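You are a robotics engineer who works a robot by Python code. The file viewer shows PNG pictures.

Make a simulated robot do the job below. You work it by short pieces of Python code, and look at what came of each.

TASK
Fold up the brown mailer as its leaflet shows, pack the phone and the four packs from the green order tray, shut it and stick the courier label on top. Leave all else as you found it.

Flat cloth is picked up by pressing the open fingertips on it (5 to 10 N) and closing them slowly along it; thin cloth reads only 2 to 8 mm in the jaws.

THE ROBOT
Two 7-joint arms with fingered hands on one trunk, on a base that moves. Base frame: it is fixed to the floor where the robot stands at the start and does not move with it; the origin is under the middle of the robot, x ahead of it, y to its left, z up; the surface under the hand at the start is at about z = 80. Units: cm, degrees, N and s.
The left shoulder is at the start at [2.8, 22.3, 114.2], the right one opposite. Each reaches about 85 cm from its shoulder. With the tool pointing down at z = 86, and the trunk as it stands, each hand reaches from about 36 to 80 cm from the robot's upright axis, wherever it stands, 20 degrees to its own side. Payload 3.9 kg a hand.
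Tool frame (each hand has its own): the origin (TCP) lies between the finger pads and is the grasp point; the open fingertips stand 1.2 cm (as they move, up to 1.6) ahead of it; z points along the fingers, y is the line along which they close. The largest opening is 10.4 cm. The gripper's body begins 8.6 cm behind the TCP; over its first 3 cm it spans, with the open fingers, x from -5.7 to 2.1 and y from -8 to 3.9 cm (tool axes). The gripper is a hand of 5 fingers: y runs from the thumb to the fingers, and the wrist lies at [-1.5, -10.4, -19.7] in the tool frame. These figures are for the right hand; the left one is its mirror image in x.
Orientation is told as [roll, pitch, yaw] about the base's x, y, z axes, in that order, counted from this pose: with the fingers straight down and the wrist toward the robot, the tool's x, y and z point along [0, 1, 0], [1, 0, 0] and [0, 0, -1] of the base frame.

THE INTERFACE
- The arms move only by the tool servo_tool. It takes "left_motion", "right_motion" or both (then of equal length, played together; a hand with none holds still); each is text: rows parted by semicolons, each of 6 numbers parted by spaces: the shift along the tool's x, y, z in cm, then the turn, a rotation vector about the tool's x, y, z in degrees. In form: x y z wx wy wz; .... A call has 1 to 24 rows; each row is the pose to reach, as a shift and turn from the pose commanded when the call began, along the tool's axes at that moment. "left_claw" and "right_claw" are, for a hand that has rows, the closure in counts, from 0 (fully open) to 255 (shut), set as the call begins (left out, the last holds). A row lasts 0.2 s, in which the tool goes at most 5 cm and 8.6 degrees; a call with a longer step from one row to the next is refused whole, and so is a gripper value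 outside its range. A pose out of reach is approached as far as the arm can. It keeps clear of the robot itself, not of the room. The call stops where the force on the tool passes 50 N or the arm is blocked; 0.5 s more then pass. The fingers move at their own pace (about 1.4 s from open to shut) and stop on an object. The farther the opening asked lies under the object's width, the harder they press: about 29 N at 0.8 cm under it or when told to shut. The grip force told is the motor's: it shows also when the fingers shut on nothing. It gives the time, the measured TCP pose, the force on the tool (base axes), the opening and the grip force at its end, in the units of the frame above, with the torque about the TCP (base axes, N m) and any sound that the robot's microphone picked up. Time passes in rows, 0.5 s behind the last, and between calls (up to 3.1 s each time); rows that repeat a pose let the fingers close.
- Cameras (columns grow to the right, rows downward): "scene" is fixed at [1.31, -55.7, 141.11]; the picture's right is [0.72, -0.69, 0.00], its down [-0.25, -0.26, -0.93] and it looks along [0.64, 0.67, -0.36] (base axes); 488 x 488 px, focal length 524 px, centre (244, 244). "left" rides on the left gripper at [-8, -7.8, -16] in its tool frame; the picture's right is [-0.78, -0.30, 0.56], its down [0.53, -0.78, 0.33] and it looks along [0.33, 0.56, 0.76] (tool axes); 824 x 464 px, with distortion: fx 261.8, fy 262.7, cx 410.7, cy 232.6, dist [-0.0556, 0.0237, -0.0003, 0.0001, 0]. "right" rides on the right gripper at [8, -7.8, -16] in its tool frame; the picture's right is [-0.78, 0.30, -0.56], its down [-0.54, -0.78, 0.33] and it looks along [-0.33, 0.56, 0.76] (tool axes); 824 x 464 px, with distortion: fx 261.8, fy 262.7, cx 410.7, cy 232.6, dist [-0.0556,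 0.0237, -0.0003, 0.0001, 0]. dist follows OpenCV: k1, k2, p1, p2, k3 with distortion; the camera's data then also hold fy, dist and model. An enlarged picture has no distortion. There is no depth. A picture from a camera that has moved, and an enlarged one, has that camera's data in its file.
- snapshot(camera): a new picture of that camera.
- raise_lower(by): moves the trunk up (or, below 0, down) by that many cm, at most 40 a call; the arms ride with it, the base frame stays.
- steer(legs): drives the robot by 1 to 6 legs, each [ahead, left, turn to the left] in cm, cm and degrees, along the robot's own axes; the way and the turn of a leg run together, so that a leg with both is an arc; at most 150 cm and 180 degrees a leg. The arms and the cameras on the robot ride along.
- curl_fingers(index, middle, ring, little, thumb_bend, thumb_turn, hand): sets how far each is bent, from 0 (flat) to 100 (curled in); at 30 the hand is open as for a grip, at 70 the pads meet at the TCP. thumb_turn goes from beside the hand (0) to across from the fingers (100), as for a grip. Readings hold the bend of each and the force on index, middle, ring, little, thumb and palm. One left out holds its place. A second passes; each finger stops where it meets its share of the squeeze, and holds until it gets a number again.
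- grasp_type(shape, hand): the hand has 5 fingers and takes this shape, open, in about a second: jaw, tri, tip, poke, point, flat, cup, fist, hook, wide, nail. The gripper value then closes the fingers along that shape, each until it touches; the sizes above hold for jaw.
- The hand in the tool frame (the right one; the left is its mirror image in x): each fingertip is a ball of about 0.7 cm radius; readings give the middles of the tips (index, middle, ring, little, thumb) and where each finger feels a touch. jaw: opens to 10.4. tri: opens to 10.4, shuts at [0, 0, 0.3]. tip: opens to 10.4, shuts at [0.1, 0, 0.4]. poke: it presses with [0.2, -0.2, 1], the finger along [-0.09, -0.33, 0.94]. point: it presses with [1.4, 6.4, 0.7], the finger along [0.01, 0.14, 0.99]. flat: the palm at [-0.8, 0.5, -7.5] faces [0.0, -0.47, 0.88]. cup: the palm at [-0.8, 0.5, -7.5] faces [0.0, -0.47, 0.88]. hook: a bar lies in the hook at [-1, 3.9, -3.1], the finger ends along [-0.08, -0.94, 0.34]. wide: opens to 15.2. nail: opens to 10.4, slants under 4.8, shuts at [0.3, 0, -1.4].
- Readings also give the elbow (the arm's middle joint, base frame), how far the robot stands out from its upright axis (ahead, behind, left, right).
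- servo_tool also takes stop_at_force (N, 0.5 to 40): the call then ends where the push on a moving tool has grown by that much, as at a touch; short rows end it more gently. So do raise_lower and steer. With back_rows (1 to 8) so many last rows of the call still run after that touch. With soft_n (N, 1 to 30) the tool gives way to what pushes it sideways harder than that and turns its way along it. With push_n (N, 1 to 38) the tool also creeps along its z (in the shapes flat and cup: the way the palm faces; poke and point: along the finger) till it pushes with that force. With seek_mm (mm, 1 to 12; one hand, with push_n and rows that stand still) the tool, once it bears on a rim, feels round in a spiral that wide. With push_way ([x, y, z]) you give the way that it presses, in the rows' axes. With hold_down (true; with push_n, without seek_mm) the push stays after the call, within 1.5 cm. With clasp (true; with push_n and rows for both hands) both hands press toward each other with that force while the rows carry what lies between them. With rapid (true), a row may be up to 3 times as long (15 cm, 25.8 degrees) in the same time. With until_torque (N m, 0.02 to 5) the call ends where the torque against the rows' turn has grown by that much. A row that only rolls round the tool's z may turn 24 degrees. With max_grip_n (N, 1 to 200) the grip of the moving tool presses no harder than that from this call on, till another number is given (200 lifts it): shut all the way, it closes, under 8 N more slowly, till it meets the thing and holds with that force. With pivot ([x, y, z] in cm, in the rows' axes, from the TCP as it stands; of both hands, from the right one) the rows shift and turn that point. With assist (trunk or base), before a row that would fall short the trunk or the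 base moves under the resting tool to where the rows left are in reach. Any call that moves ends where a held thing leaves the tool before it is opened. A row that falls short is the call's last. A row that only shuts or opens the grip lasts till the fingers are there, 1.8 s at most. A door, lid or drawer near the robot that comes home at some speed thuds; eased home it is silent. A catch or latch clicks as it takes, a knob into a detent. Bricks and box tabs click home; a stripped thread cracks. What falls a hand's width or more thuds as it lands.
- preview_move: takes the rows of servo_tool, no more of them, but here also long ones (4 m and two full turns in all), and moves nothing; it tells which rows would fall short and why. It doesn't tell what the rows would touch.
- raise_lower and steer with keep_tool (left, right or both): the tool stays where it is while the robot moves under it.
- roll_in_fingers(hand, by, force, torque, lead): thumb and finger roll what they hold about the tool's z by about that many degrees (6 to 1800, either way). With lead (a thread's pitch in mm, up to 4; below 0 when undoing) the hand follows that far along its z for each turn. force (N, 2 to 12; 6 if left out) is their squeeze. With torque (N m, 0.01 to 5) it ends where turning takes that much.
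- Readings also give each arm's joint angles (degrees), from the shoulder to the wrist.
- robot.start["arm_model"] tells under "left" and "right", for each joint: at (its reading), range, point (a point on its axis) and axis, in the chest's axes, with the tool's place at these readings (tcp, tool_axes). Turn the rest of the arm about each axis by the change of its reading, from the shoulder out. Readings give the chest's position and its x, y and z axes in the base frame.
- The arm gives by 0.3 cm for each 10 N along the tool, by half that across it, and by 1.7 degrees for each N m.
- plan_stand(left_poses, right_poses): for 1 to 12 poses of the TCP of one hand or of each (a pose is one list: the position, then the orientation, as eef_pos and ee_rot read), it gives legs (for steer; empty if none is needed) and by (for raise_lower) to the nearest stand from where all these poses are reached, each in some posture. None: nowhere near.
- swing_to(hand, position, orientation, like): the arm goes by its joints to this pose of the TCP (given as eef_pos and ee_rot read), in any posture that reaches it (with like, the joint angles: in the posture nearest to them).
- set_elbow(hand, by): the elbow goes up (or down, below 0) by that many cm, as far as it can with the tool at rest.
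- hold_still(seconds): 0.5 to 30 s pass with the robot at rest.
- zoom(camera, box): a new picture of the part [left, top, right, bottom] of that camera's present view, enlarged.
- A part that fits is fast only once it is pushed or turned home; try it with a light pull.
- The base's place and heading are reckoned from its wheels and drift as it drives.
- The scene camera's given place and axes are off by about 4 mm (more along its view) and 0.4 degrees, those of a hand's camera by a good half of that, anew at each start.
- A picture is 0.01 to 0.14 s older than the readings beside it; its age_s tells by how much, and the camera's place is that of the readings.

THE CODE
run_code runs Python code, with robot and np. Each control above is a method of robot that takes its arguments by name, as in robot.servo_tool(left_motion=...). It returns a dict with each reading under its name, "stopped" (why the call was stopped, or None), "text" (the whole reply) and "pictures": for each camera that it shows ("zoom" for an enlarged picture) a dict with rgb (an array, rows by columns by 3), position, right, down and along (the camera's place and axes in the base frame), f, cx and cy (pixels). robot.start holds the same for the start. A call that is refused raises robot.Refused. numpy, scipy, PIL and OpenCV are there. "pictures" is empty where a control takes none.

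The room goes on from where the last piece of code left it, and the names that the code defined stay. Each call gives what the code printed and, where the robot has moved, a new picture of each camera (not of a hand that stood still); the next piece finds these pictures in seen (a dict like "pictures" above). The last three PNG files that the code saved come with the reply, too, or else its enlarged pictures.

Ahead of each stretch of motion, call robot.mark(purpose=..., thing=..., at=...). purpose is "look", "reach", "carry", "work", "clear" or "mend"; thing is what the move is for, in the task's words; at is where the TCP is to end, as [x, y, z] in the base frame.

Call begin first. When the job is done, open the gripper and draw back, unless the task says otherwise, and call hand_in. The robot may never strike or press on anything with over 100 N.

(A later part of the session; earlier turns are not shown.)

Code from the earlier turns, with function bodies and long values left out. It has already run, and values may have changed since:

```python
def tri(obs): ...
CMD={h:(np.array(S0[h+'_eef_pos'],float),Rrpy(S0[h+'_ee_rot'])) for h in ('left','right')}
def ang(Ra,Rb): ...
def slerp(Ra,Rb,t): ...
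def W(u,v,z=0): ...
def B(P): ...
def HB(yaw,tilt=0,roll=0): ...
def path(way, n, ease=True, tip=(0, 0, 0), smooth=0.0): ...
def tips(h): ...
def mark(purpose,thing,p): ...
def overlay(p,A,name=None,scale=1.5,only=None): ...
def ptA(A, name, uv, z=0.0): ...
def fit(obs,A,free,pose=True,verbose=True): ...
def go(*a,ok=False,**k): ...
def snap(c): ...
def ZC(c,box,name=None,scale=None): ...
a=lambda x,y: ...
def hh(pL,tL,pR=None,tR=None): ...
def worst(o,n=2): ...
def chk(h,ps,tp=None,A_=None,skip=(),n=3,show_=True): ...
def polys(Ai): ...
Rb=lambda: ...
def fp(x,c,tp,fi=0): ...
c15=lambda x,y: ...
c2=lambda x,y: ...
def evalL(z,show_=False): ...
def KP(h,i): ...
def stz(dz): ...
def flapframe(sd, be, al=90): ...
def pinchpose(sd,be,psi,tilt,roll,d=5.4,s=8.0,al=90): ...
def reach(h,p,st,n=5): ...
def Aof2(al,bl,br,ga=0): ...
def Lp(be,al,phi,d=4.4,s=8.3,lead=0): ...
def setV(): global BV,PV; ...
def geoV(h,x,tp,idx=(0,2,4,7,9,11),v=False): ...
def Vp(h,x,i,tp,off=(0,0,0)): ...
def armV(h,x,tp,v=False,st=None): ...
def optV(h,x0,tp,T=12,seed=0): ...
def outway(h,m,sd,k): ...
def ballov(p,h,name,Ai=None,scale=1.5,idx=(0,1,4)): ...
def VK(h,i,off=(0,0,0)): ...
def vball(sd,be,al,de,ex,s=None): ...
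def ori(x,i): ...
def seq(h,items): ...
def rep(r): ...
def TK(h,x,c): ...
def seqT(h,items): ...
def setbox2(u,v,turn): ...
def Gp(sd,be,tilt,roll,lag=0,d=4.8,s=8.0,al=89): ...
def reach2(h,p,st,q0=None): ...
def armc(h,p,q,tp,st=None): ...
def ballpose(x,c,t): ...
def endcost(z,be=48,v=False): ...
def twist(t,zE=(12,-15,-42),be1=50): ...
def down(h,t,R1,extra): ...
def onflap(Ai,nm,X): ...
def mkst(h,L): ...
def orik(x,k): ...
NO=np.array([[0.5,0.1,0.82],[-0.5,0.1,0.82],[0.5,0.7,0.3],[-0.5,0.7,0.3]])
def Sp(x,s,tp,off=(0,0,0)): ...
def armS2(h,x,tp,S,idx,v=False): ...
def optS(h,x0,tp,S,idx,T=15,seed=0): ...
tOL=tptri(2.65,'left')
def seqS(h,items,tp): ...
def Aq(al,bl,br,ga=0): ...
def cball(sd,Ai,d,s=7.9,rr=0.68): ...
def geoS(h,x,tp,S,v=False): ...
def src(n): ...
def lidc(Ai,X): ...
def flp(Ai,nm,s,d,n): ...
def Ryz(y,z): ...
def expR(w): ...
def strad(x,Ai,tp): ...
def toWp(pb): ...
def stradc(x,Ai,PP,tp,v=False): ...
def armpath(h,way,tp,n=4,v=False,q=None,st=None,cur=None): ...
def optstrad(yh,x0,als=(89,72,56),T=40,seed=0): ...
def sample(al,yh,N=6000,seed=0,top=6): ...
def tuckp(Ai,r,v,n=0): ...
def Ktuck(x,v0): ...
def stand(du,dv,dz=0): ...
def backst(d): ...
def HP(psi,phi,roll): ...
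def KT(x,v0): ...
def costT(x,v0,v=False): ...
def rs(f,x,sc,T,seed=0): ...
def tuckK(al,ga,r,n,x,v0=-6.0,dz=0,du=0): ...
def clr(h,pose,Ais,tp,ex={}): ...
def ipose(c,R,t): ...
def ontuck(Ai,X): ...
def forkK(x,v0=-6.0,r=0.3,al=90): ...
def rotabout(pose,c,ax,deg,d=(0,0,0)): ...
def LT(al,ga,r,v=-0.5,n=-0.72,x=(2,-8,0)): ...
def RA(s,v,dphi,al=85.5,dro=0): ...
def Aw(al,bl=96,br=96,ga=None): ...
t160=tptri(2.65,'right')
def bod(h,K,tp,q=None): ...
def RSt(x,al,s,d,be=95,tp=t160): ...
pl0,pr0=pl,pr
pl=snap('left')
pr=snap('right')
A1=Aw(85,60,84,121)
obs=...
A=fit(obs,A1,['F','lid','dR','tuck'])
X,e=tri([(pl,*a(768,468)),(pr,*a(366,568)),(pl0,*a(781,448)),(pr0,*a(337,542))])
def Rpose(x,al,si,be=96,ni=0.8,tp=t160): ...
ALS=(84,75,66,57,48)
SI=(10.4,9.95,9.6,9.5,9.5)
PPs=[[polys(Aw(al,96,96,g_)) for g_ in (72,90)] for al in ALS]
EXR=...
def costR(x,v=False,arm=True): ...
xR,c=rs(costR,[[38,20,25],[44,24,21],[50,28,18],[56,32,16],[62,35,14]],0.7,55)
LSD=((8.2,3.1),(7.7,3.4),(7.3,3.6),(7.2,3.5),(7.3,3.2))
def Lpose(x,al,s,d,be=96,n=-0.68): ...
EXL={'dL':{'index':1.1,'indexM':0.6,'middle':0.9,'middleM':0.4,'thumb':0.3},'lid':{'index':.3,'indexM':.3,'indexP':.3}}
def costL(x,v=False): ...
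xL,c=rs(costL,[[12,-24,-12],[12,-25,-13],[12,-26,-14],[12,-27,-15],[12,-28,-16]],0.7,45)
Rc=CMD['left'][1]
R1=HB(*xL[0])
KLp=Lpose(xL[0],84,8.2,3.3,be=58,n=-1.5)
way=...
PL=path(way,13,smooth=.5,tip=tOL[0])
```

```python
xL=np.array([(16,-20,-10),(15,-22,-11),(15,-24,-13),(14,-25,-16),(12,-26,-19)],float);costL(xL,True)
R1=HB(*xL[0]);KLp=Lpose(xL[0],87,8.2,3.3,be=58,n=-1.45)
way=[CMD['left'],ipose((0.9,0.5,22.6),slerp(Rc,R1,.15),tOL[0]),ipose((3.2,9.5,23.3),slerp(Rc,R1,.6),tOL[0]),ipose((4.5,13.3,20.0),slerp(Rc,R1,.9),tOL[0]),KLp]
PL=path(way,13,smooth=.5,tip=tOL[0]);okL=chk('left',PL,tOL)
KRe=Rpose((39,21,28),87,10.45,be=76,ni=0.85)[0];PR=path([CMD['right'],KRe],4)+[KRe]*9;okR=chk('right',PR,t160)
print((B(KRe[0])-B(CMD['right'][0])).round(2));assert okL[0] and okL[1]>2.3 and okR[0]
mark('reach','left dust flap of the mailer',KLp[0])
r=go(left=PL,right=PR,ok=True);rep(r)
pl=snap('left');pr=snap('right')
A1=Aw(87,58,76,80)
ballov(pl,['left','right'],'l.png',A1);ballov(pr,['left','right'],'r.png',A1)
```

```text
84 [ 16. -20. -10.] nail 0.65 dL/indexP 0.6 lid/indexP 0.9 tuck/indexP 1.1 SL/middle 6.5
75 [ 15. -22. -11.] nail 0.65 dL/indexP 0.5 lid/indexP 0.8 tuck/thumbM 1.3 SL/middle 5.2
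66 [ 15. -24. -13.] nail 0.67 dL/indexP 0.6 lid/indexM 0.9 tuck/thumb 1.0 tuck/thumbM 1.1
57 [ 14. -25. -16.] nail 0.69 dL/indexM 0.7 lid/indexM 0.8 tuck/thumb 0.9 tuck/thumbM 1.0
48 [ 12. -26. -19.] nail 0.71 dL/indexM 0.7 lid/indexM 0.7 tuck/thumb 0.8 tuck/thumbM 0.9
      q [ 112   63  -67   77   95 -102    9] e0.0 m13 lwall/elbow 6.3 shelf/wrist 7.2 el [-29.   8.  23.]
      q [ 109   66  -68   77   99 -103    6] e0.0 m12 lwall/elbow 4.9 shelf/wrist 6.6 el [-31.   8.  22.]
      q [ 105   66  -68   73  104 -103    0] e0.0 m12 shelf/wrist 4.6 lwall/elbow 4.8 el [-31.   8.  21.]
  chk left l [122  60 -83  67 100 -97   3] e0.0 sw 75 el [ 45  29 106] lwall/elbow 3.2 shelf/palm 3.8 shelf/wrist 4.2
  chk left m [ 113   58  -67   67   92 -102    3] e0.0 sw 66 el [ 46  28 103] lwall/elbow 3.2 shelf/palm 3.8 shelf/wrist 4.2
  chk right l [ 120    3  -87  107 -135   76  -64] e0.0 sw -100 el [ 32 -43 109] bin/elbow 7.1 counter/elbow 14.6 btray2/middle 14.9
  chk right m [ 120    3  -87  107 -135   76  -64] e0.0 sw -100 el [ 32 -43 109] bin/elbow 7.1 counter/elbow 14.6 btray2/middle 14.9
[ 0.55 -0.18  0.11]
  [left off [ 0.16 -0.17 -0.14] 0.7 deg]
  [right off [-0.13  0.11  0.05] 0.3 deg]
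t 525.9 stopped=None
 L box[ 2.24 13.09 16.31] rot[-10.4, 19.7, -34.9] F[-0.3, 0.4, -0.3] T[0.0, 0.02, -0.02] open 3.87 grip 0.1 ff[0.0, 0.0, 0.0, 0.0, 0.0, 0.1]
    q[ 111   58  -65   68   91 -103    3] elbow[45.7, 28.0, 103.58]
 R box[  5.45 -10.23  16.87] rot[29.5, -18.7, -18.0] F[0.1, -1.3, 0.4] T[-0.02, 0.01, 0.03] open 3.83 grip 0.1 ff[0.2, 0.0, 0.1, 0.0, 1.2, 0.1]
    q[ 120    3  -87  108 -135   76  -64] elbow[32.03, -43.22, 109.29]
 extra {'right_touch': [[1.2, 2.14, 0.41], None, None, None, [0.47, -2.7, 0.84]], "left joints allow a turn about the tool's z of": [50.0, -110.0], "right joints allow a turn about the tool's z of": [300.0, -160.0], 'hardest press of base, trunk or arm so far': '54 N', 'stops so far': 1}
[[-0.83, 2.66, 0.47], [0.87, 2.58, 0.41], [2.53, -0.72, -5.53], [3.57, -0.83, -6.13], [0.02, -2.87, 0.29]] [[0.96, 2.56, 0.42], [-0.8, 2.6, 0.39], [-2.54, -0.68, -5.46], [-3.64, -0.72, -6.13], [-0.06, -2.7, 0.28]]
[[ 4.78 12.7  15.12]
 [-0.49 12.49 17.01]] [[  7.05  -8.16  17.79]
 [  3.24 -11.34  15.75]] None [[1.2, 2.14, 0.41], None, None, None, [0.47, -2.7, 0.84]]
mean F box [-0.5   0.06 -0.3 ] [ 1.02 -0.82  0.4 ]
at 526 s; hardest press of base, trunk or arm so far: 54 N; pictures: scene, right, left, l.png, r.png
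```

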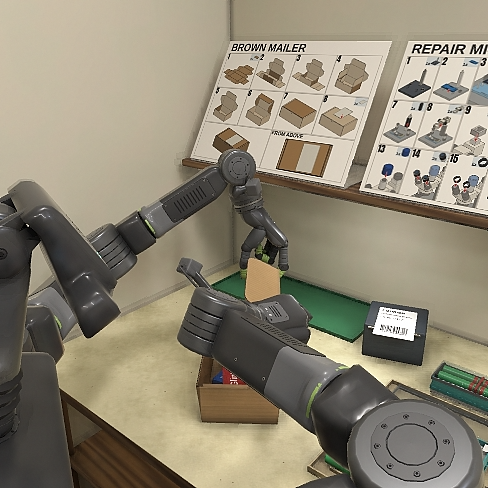

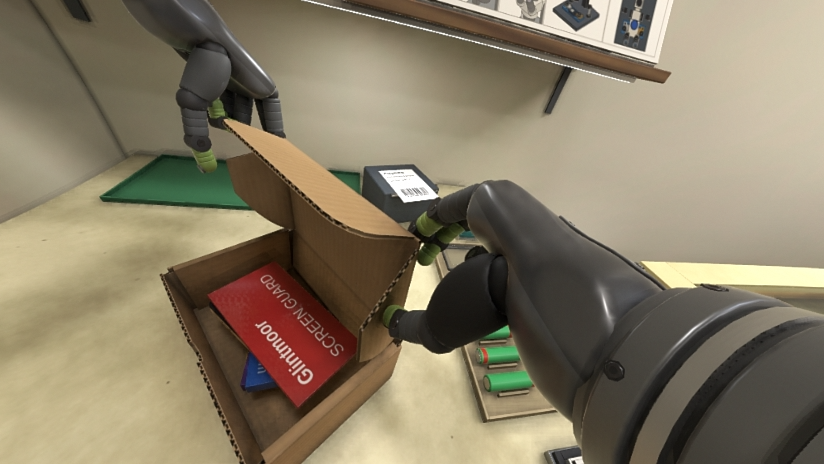

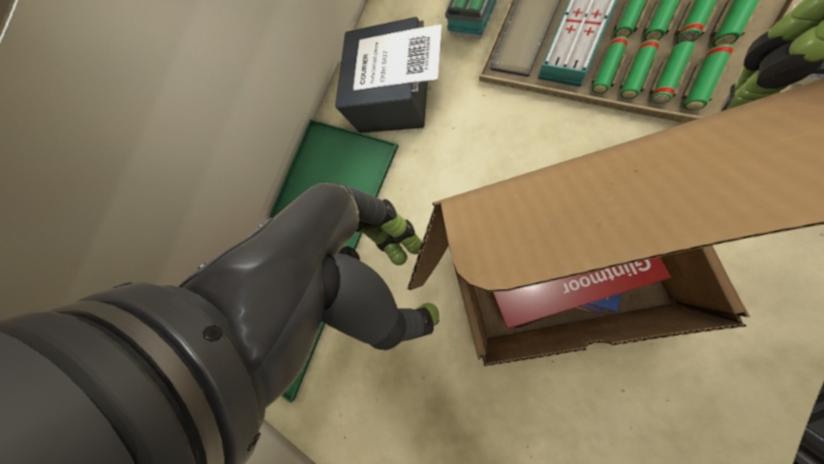

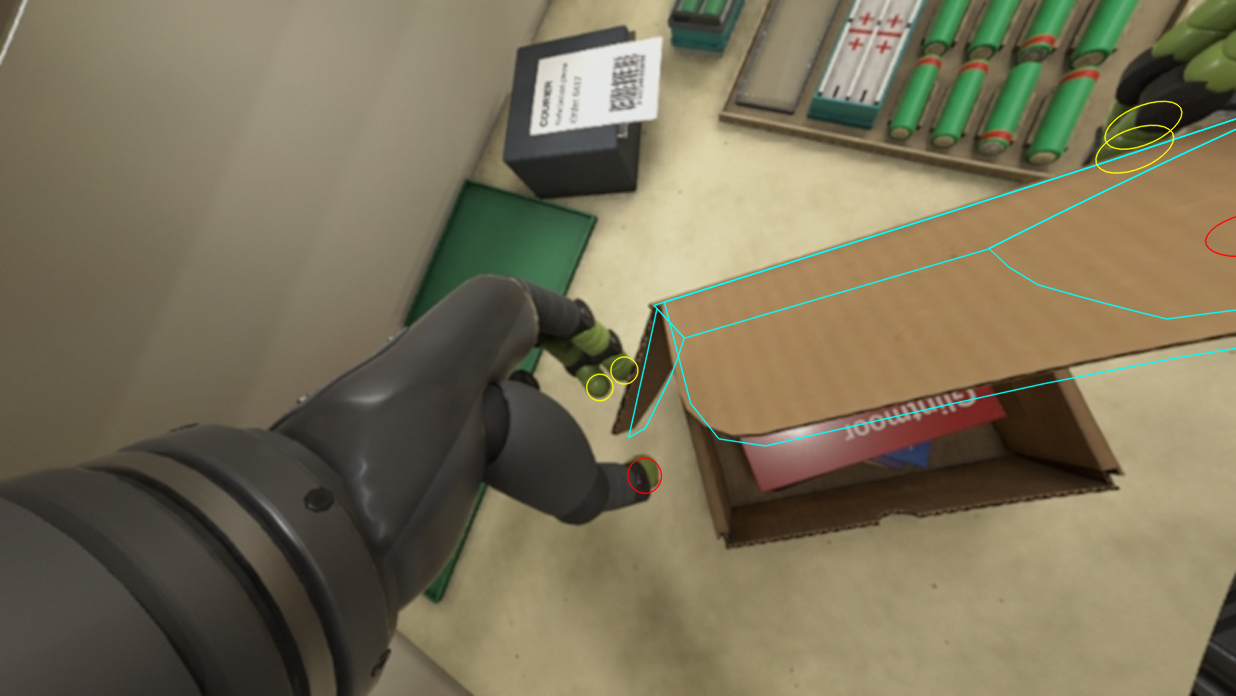

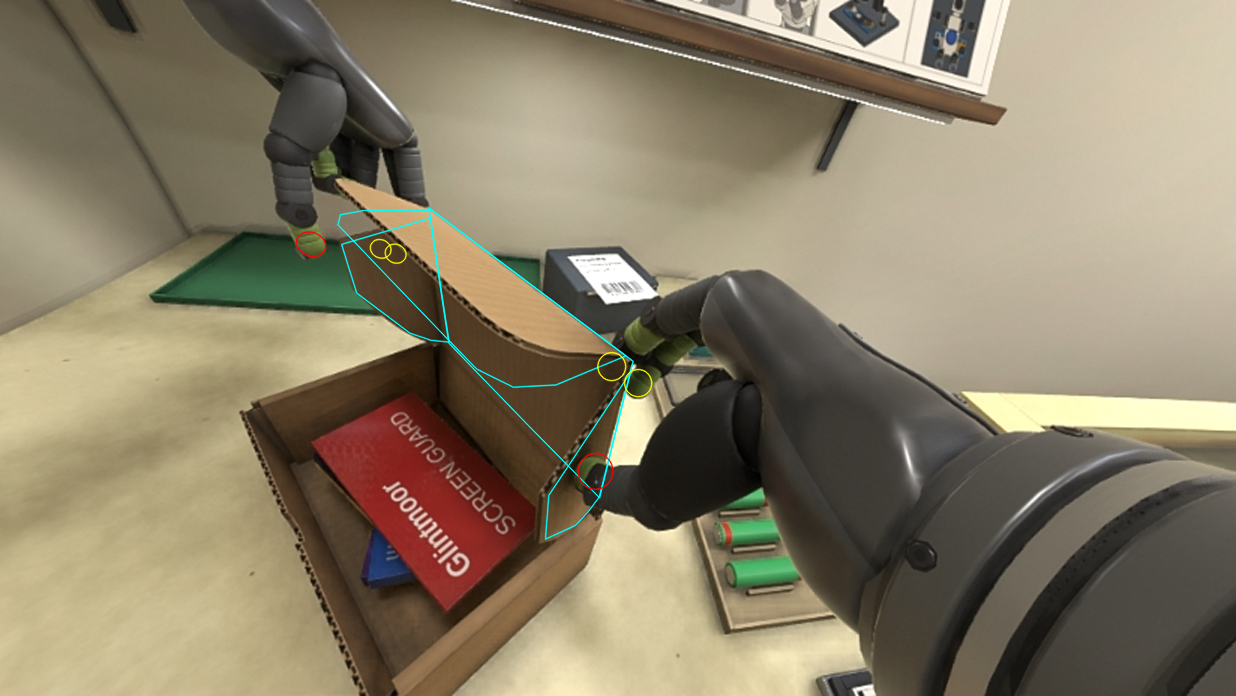

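```python
obs=[(pl,'F',(-13.45,10.5),a(726,547)),(pl,'F',(-13.45,-10.5),a(1118,488)),(pl,'SL',(-6.55,17.95),a(717,537)),(pl,'SR',(-6.55,-17.95),a(1123,474)),(pl,'dL',(23,15.85),a(615,433)),(pl,'lid',(25.9,9.72),a(653,306)),(pl,'F',(-13.45,1.07),a(879,524)),(pl,'F',(-13.45,-1.07),a(919,518)),
(pr,'F',(-13.45,10.5),a(241,413)),(pr,'dR',(18.95,-15.85),a(539,542)),(pr,'dR',(23,-15.85),a(541,494)),(pr,'lid',(25.9,-9.72),a(628,360)),(pr,'tuck',(32.3,-7.1),a(487,322)),(pr,'tuck',(32.3,7.1),a(344,192)),(pr,'dL',(23,15.85),a(339,238)),(pr,'dL',(18.95,15.85),a(354,290))]
A=fit(obs,{**A1,'tuck':62},['F','lid','dR','dL','tuck']);print(180-A['B']-A['lid'],onflap(A,'dR',B(tips('right'))[4:]),lidc(A,B(tips('right'))[:2])[0].round(2),onflap(A,'dL',B(tips('left'))[:1]))
ballov(pl,['left','right'],'l.png',A);ballov(pr,['left','right'],'r.png',A)
```

```text
box at [ 7.08 -9.77] turn -52.2 {'F': np.float64(83.0), 'lid': np.float64(6.9), 'dR': np.float64(76.2), 'dL': np.float64(54.2), 'tuck': np.float64(64.0)} res [0.21 0.12 0.28 0.09 0.18 0.09 0.13 0.03 0.4  0.23 0.14 0.1  0.13 0.36
 0.28 0.23]
87.763057431171 [[ 8.6   3.55 -0.91]] [[10.5  -8.26  0.64]
 [ 9.68 -9.47  1.62]] [[ 7.92  3.14 -1.28]]
at 526 s; hardest press of base, trunk or arm so far: 54 N; pictures: l.png, r.png
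```

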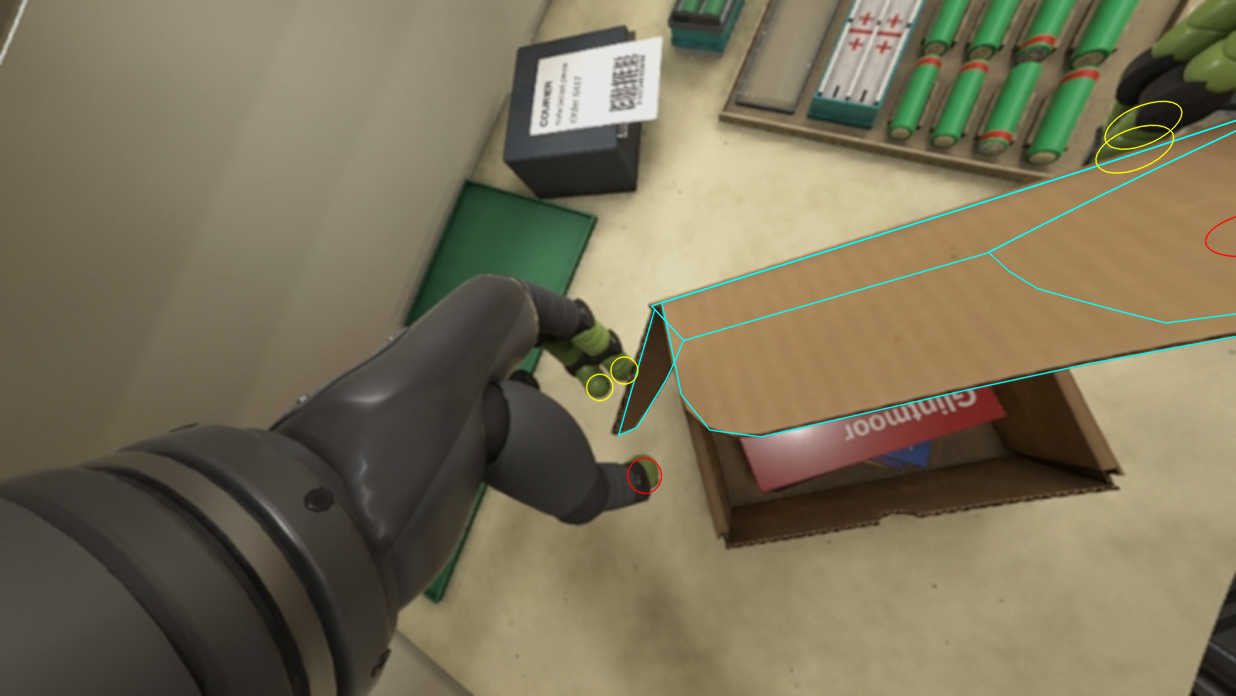

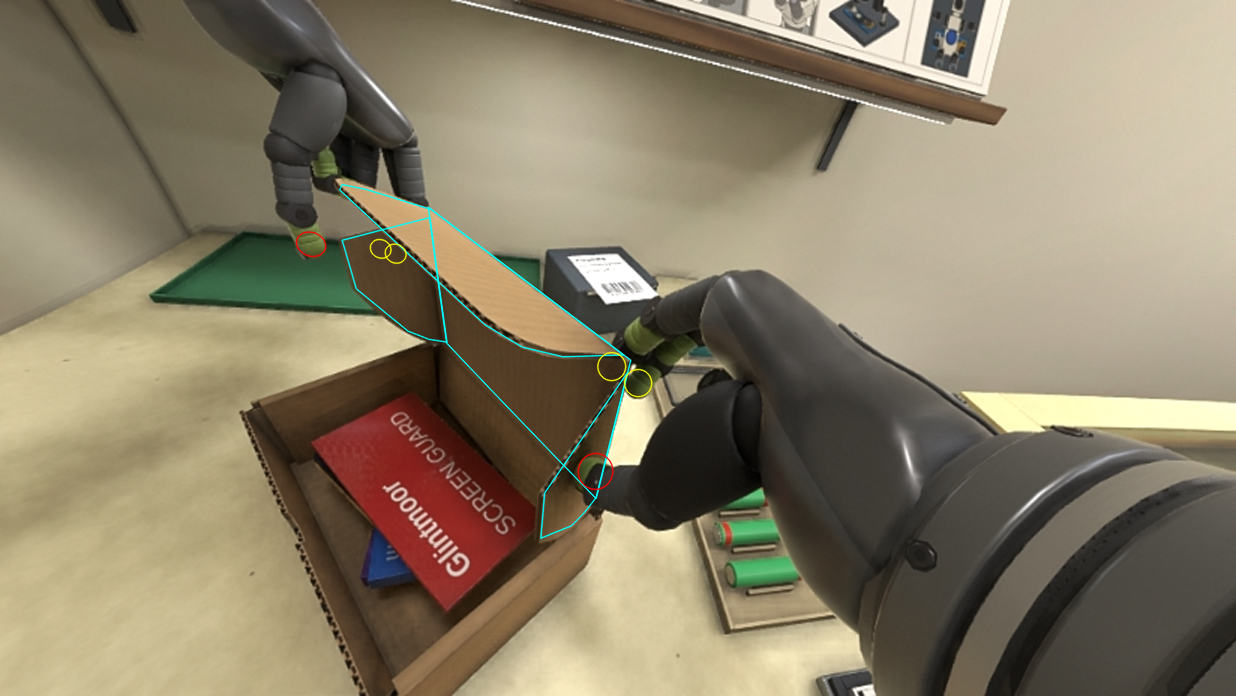

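```python
GA=64
RK=[Rpose(xR[0],87.3,10.5,be=97,ni=0.78)[0]]+[Rpose(xR[i],ALS[i],SI[i],be=97,ni=0.7)[0] for i in range(1,5)]
LK=[Lpose(xL[0],87.3,8.3,3.1,be=97)]+[Lpose(xL[i],ALS[i],*LSD[i],be=97) for i in range(1,5)]
Lm=Lpose(xL[0],87.5,8.2,3.1,be=75)
for i,al in enumerate((87.3,)+ALS[1:]):
    Ai=[Aw(al,97,97,g_) for g_ in (60,68)];print(al,worst(clr('left',LK[i],Ai,tOL,EXL),3),'|',worst(clr('right',RK[i],Ai,t160,EXR),3),hh(LK[i],tOL,RK[i],t160))
PL=seqS('left',[(Lm,3),(LK[0],3),(LK[0],1),(LK[1],5)],tOL);PR=seqS('right',[(CMD['right'],2),(RK[0],4),(RK[0],1),(RK[1],5)],t160)
okL=chk('left',PL,tOL);okR=chk('right',PR,t160);assert okL[0] and okL[1]>2.3 and okR[0] and okR[1]>4
mark('work','dust flaps and lid of the mailer',PR[-1][0])
r=go(left=PL,right=PR,ok=True);rep(r)
pl=snap('left');pr=snap('right')
A1=Aw(75,97,97,64)
ballov(pl,['left','right'],'l.png',A1);ballov(pr,['left','right'],'r.png',A1)
```

```text
87.3 dL/indexP 0.5 lid/indexP 0.9 tuck/indexP 1.1 | dR/thumb 0.9 lid/index 1.0 tuck/indexM 1.2 ('index', 'index', 16.2)
75 dL/indexP 0.5 lid/indexP 0.8 tuck/thumbM 1.3 | dR/thumb 0.9 lid/index 0.9 tuck/indexM 1.5 ('index', 'index', 16.1)
66 dL/indexP 0.5 lid/indexP 0.8 tuck/thumbM 1.1 | dR/thumb 0.9 lid/index 0.9 tuck/indexP 1.8 ('index', 'index', 16.0)
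57 dL/indexM 0.7 lid/indexM 0.8 tuck/thumbM 0.9 | lid/index 0.9 dR/thumb 0.9 tuck/indexP 2.1 ('index', 'index', 15.7)
48 dL/indexM 0.7 lid/indexM 0.7 tuck/thumbM 0.9 | dR/thumb 0.9 lid/index 0.9 tuck/index 2.4 ('index', 'index', 15.5)
  chk left l [ 113   65  -72   78   98 -100    7] e0.0 sw 71 el [ 43  31 103] shelf/wrist 4.7 lwall/elbow 5.1 printer/middleP 15.6
  chk left m [ 108   64  -64   78   96 -103    7] e0.0 sw 67 el [ 44  31 102] shelf/wrist 4.7 lwall/elbow 5.6 table/elbow 14.8
  chk right l [ 120   -2  -90  108 -140   78  -62] e0.0 sw -103 el [ 33 -41 109] bin/elbow 6.7 counter/elbow 14.2 btray2/middle 14.9
  chk right m [ 120   -2  -90  108 -140   78  -62] e0.0 sw -103 el [ 33 -41 109] bin/elbow 6.7 counter/elbow 14.2 btray2/middle 14.9
  [left off [ 0.15 -0.15 -0.11] 0.1 deg]
  [right off [-0.12  0.04 -0.03] 0.4 deg]
t 528.8 stopped=None
 L box[-0.68 10.47 14.87] rot[-11.9, 21.6, -36.4] F[1.1, 1.9, 1.1] T[-0.04, -0.06, 0.05] open 3.78 grip 0.0 ff[1.9, 0.0, 0.0, 0.1, 0.0, 0.0]
    q[ 111   65  -68   78   97 -103    7] elbow[43.52, 30.83, 102.38]
 R box[ 3.38 -8.99 15.94] rot[28.2, -23.0, -16.4] F[-0.5, -3.0, 1.2] T[0.02, 0.01, -0.01] open 3.66 grip 0.0 ff[1.5, 0.1, 0.0, 0.0, 1.6, 0.0]
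    q[ 121   -2  -89  108 -140   79  -61] elbow[32.94, -40.81, 109.65]
 extra {'left_touch': [[-1.4, 2.51, 0.66], None, None, None, None], 'right_touch': [[1.25, 1.98, 0.54], None, None, None, [0.28, -2.38, 0.72]], "left joints allow a turn about the tool's z of": [50.0, -110.0], "right joints allow a turn about the tool's z of": [80.0, -150.0], 'hardest press of base, trunk or arm so far': '54 N', 'stops so far': 1}
[[-0.82, 2.49, 0.38], [0.87, 2.58, 0.41], [2.53, -0.72, -5.53], [3.57, -0.83, -6.13], [0.02, -2.87, 0.29]] [[0.87, 2.48, 0.3], [-0.87, 2.45, 0.36], [-2.43, -0.58, -5.73], [-3.67, -0.79, -6.3], [-0.08, -2.8, 0.32]]
[[ 1.68 10.01 13.76]
 [-3.41  9.92 15.66]] [[  4.83  -7.08  17.04]
 [  1.22 -10.17  14.55]] [[-1.4, 2.51, 0.66], None, None, None, None] [[1.25, 1.98, 0.54], None, None, None, [0.28, -2.38, 0.72]]
mean F box [-0.64  2.1   1.1 ] [ 1.85 -2.41  1.2 ]
at 529 s; hardest press of base, trunk or arm so far: 54 N; pictures: scene, right, left, l.png, r.png
```

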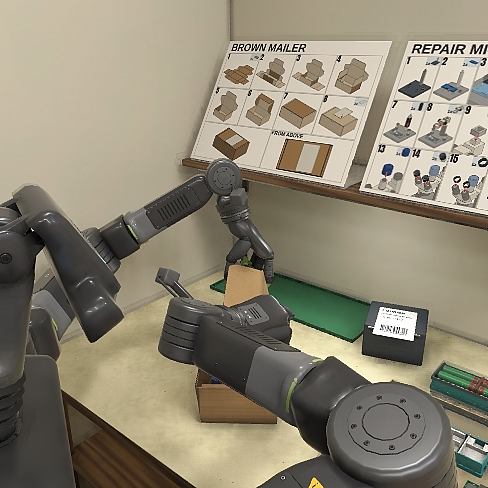

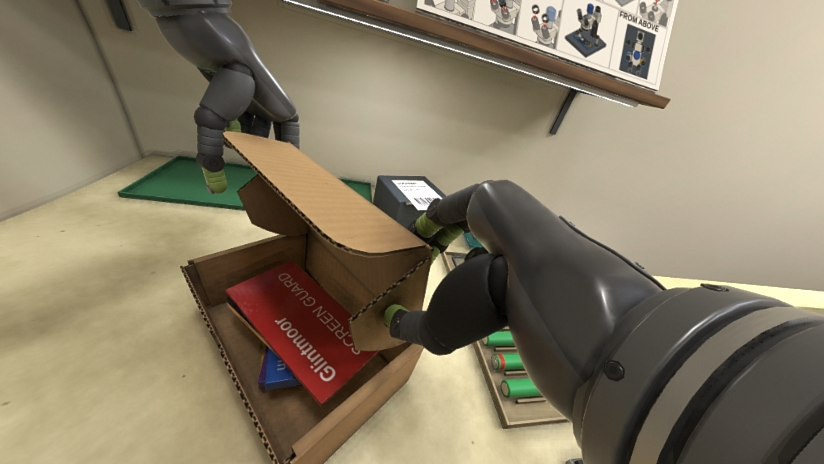

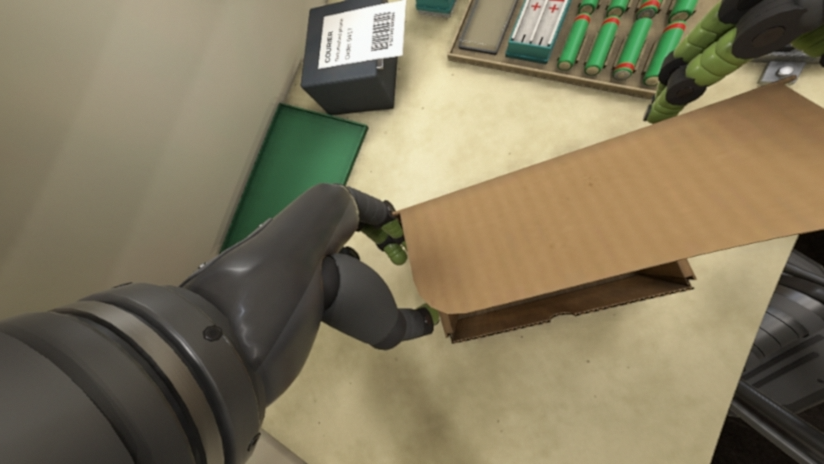

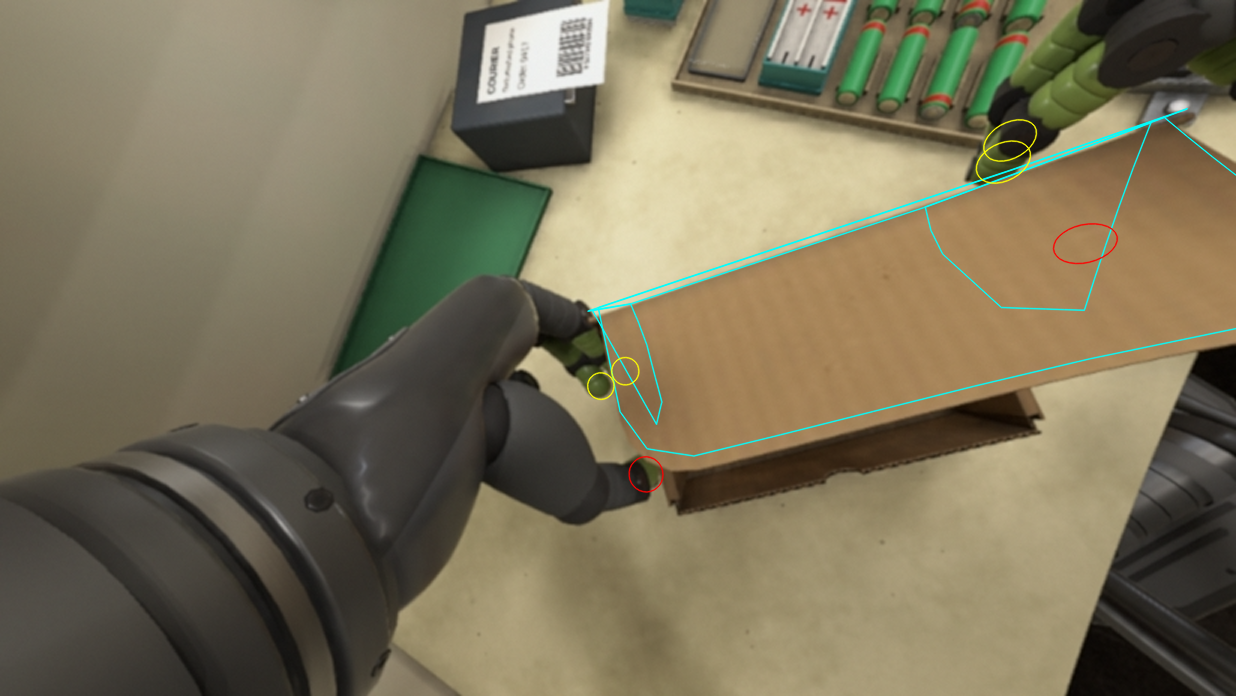

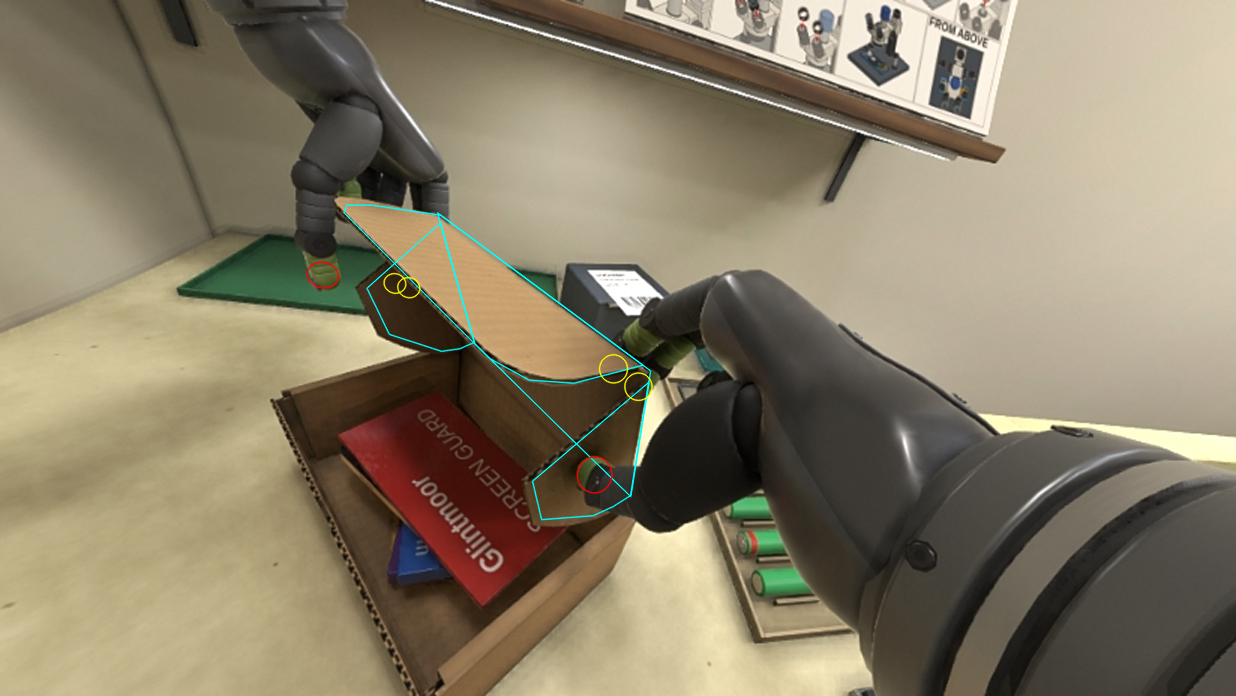

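```python
obs=[(pl,'F',(-13.45,10.5),a(678,514)),(pl,'F',(-13.45,-10.5),a(1041,433)),(pl,'SL',(-6.55,17.95),a(670,504)),(pl,'SR',(-6.55,-17.95),a(1044,418)),(pl,'lid',(25.9,9.72),a(590,319)),(pl,'F',(-13.45,1.07),a(825,481)),(pl,'F',(-13.45,-1.07),a(862,474)),
(pr,'F',(-13.45,10.5),a(272,401)),(pr,'dR',(18.95,-15.85),a(535,527)),(pr,'dR',(23,-15.85),a(524,482)),(pr,'lid',(25.9,-9.72),a(648,371)),(pr,'tuck',(32.3,7.1),a(346,211)),(pr,'dL',(23,15.85),a(357,288)),(pr,'dL',(18.95,15.85),a(381,336))]
A=fit(obs,A1,['F','lid','dR','dL','tuck','B']);print(180-A['B']-A['lid'],onflap(A,'dR',B(tips('right'))[4:]),lidc(A,B(tips('right'))[:2])[0].round(2),onflap(A,'dL',B(tips('left'))[:1]))
overlay(pr,A,'r.png');
```

```text
box at [ 6.89 -9.68] turn -52.0 {'F': np.float64(82.4), 'lid': np.float64(12.8), 'dR': np.float64(96.5), 'dL': np.float64(98.1), 'tuck': np.float64(66.0), 'B': np.float64(90.0)} res [0.04 0.07 0.08 0.02 0.14 0.14 0.13 0.31 0.13 0.15 0.05 0.52 0.28 0.16]
77.1466363561893 [[ 8.2   3.26 -0.73]] [[ 9.82 -6.99  0.76]
 [ 8.79 -8.13  1.58]] [[ 7.32  2.93 -0.81]]
at 529 s; hardest press of base, trunk or arm so far: 54 N; pictures: r.png
```

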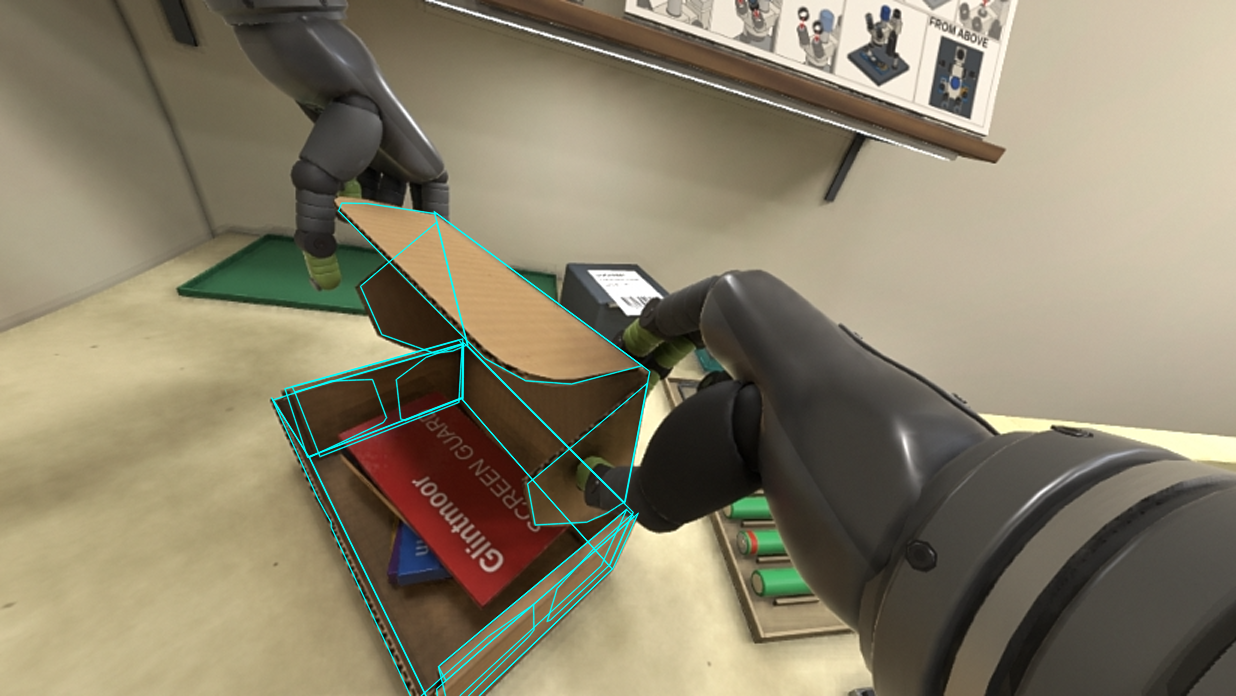

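```python
def Aw(al,bl=96,br=96,ga=None,Bw=90): return {**A,'B':Bw,'lid':180-Bw-al,'dL':bl,'dR':br,'tuck':GA if ga is None else ga}
AL2=(67,57,48);RK=[Rpose(xR[i+2],al,si,be=96.5,ni=0.68)[0] for i,(al,si) in enumerate(zip(AL2,(9.35,9.2,9.2)))]
LK=[Lpose(xL[i+2],al,s,d,be=96,n=-0.78) for i,(al,s,d) in enumerate(zip(AL2,(6.9,6.9,7.1),(3.2,3.2,3.0)))]
for i,al in enumerate(AL2):
    Ai=[Aw(al,97,97,g_) for g_ in (60,68)];print(al,worst(clr('left',LK[i],Ai,tOL,EXL),3),'|',worst(clr('right',RK[i],Ai,t160,EXR),3))
PL=seqS('left',[(k,4) for k in LK],tOL);PR=seqS('right',[(k,4) for k in RK],t160)
okL=chk('left',PL,tOL);okR=chk('right',PR,t160);assert okL[0] and okL[1]>2.3 and okR[0] and okR[1]>4
mark('work','lid of the mailer with its dust flaps',PR[-1][0])
r=go(left=PL,right=PR,ok=True);rep(r)
pl=snap('left');pr=snap('right')
A1=Aw(48,96,96,64)
ballov(pl,['left','right'],'l.png',A1);overlay(pr,A1,'r.png');
```

```text
67 dL/indexP 0.8 lid/indexM 0.8 tuck/thumbM 1.1 | lid/index 0.9 dR/thumb 0.9 tuck/indexP 1.7
57 dL/indexM 0.8 lid/indexM 0.8 tuck/thumbM 1.0 | lid/index 0.9 dR/thumb 0.9 tuck/indexP 2.1
48 lid/indexM 0.8 dL/indexM 0.8 tuck/thumbM 1.1 | lid/index 0.9 dR/thumb 0.9 tuck/index 2.6
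  chk left l [ 110   68  -75   74  107 -101    0] e0.0 sw 74 el [ 43  32 102] lwall/elbow 4.1 shelf/wrist 4.8 table/elbow 14.6
  chk left m [ 105   67  -68   74  104 -103    0] e0.0 sw 71 el [ 43  32 101] lwall/elbow 4.3 shelf/wrist 4.8 table/elbow 13.7
  chk right l [ 123   -1  -99  114 -152   66  -57] e0.0 sw -111 el [ 33 -41 110] bin/elbow 7.9 counter/elbow 15.0 btray/littleM 15.7
  chk right m [ 118    0  -95  114 -153   69  -63] e0.0 sw -105 el [ 33 -41 108] bin/elbow 7.2 counter/elbow 14.4 btray/littleM 15.7
  [left off [ 0.12 -0.08 -0.1 ] 0.3 deg]
  [right off [-0.21  0.16 -0.05] 0.3 deg]
t 531.8 stopped=None
 L box[-2.88 11.04 11.56] rot[-21.0, 24.2, -44.0] F[1.4, 0.5, 0.9] T[0.02, -0.05, 0.03] open 3.74 grip 0.1 ff[1.6, 0.0, 0.0, 0.0, 0.1, 0.1]
    q[ 105   67  -67   74  104 -103    0] elbow[43.05, 31.66, 100.98]
 R box[-0.34 -8.66 13.16] rot[25.6, -30.9, -1.0] F[-1.6, -2.6, 0.9] T[0.0, 0.01, -0.01] open 3.79 grip 0.4 ff[2.4, 0.0, 0.0, 0.0, 1.8, 0.0]
    q[ 118    0  -95  114 -153   70  -62] elbow[32.91, -41.52, 107.82]
 extra {'left_touch': [[-1.28, 2.75, 1.1], None, None, None, None], 'right_touch': [[1.08, 2.09, 0.66], None, None, None, [0.12, -2.48, 0.73]], "left joints allow a turn about the tool's z of": [50.0, -120.0], "right joints allow a turn about the tool's z of": [90.0, -140.0], 'hardest press of base, trunk or arm so far': '54 N', 'stops so far': 1}
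[[-0.9, 2.57, 0.52], [0.87, 2.58, 0.41], [2.53, -0.72, -5.53], [3.57, -0.83, -6.13], [0.02, -2.87, 0.29]] [[0.82, 2.61, 0.35], [-0.87, 2.45, 0.36], [-2.43, -0.58, -5.73], [-3.67, -0.79, -6.3], [-0.04, -2.91, 0.31]]
[[-0.56 10.13 10.36]
 [-5.61 10.83 12.48]] [[  0.57  -6.44  14.53]
 [ -2.05 -10.27  11.41]] [[-1.28, 2.75, 1.1], None, None, None, None] [[1.08, 2.09, 0.66], None, None, None, [0.12, -2.48, 0.73]]
mean F box [0.59 1.36 0.9 ] [ 0.8  -2.95  0.9 ]
at 532 s; hardest press of base, trunk or arm so far: 54 N; pictures: scene, right, left, l.png, r.png
```

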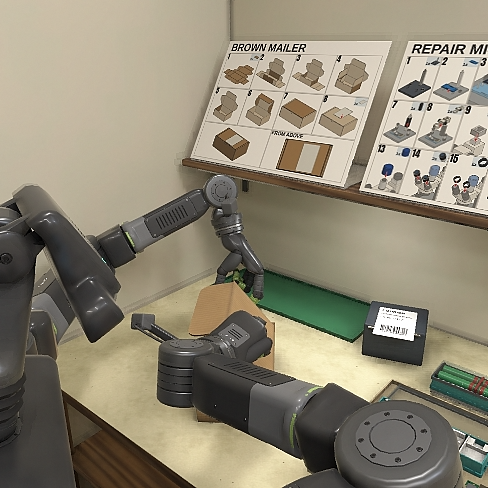

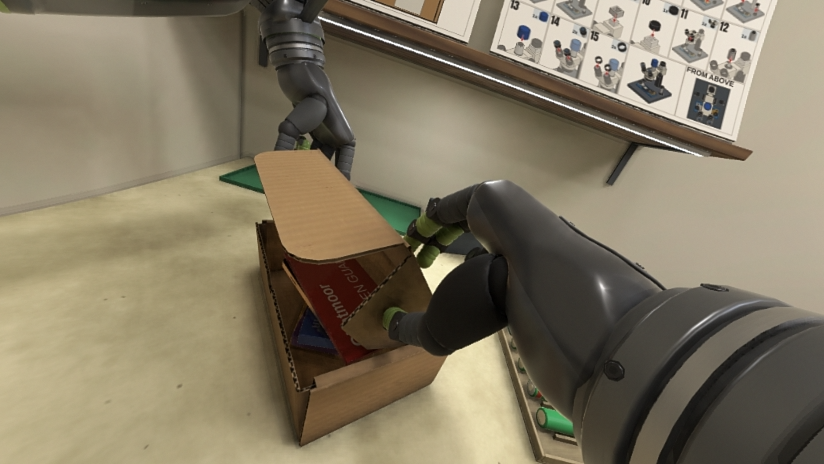

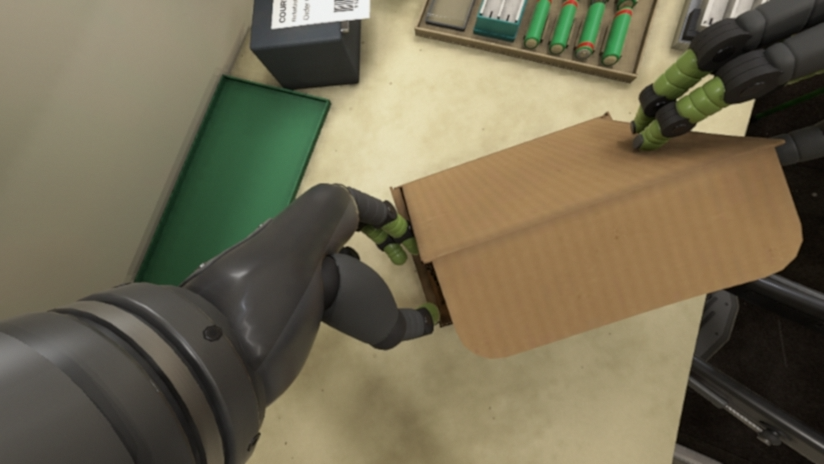

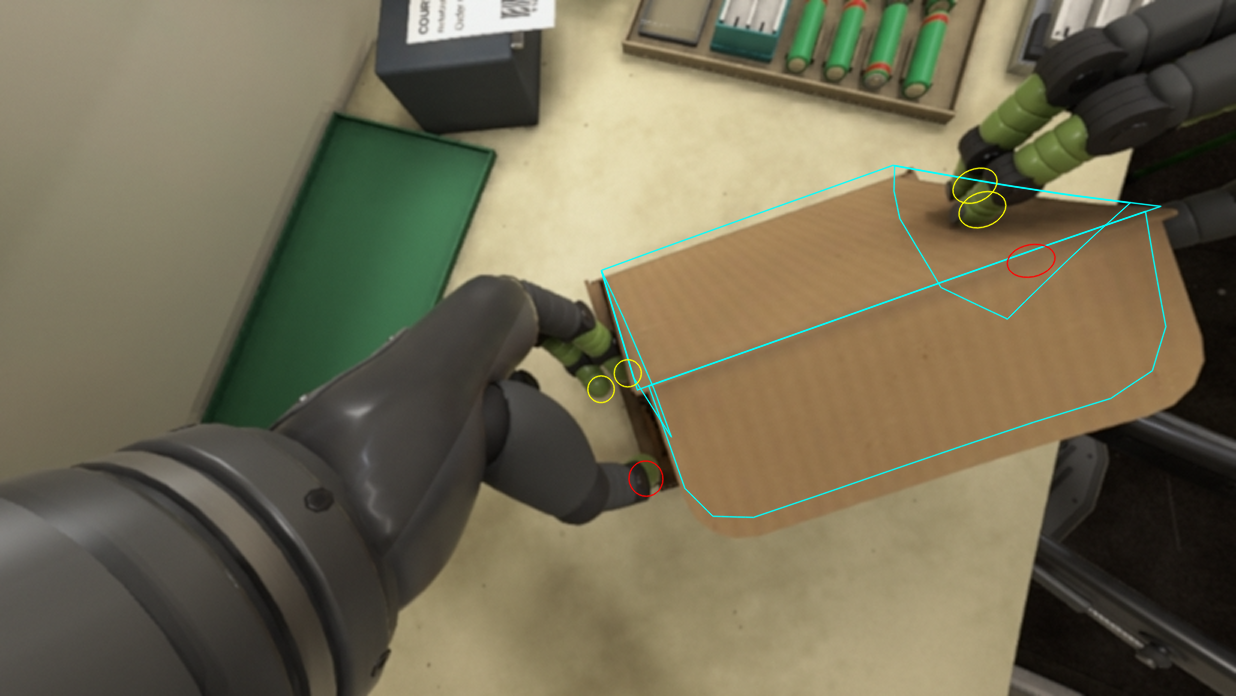

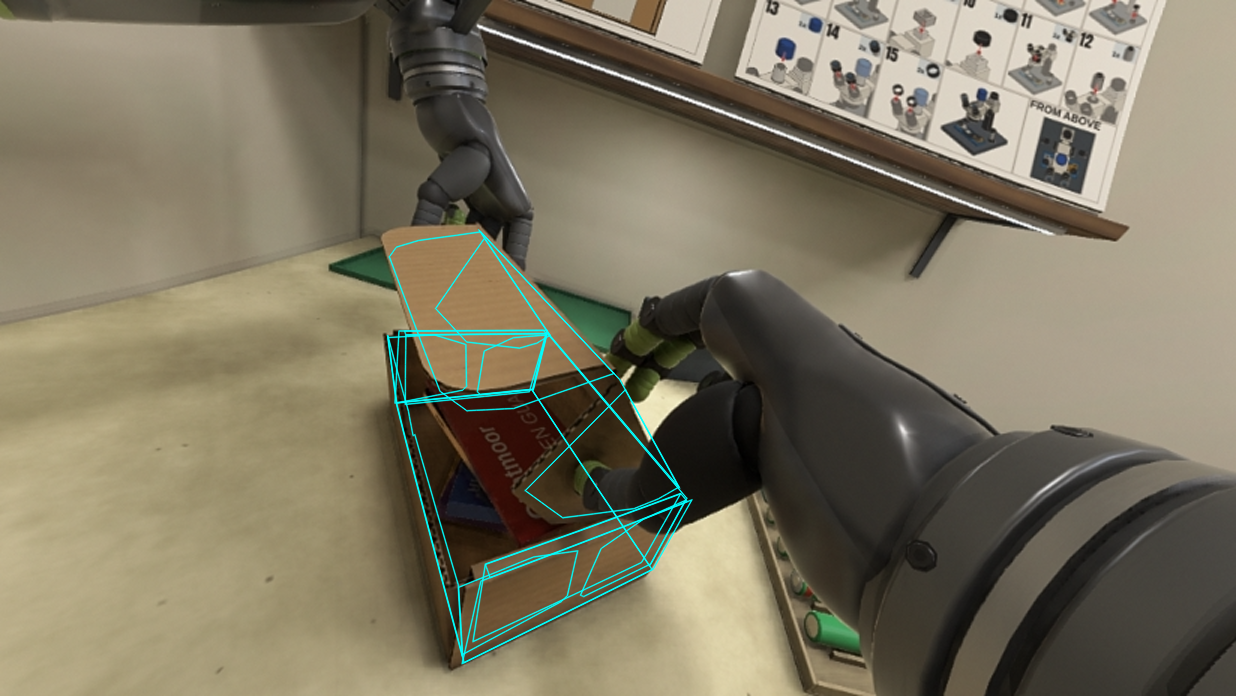

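```python
obs=[(pl,'lid',(25.9,9.72),a(636,394)),(pl,'lid',(25.9,-9.72),a(1175,213)),(pl,'SL',(6.55,17.95),a(586,281)),(pl,'SR',(6.55,-17.95),a(912,169)),(pl,'tuck',(32.3,7.1),a(762,536)),(pl,'tuck',(32.3,-7.1),a(1152,412)),(pl,'lid',(13.55,9.72),a(602,279)),
(pr,'F',(-13.45,10.5),a(384,335)),(pr,'F',(-13.45,-10.5),a(446,587)),(pr,'dR',(23,-15.85),a(513,492)),(pr,'lid',(25.9,-9.72),a(607,366)),(pr,'lid',(25.9,9.72),a(478,226)),(pr,'SR',(-6.55,-10.8),a(452,668))]
A=fit(obs,{**A1,'tuck':58},['F','lid','dR','tuck','B']);print(180-A['B']-A['lid'],onflap(A,'dR',B(tips('right'))[4:]),lidc(A,B(tips('right'))[:2])[0].round(2),onflap(A,'dL',B(tips('left'))[:1]))
overlay(pr,A,'r.png');z=ZC('left',[350,160,530,360],'z.png');overlay(z,A,'z2.png');
```

```text
box at [ 6.63 -9.21] turn -52.5 {'F': np.float64(83.9), 'lid': np.float64(39.3), 'dR': np.float64(93.0), 'tuck': np.float64(59.3), 'B': np.float64(90.7)} res [0.06 0.09 0.03 0.27 0.1  0.09 0.11 0.13 0.11 0.1  0.35 0.2  0.28]
49.98807225831265 [[ 8.16  3.29 -0.82]] [[ 8.89 -6.52  0.66]
 [ 7.53 -7.4   1.16]] [[ 6.51  2.94 -0.63]]
at 532 s; hardest press of base, trunk or arm so far: 54 N; pictures: r.png, z.png, z2.png
```

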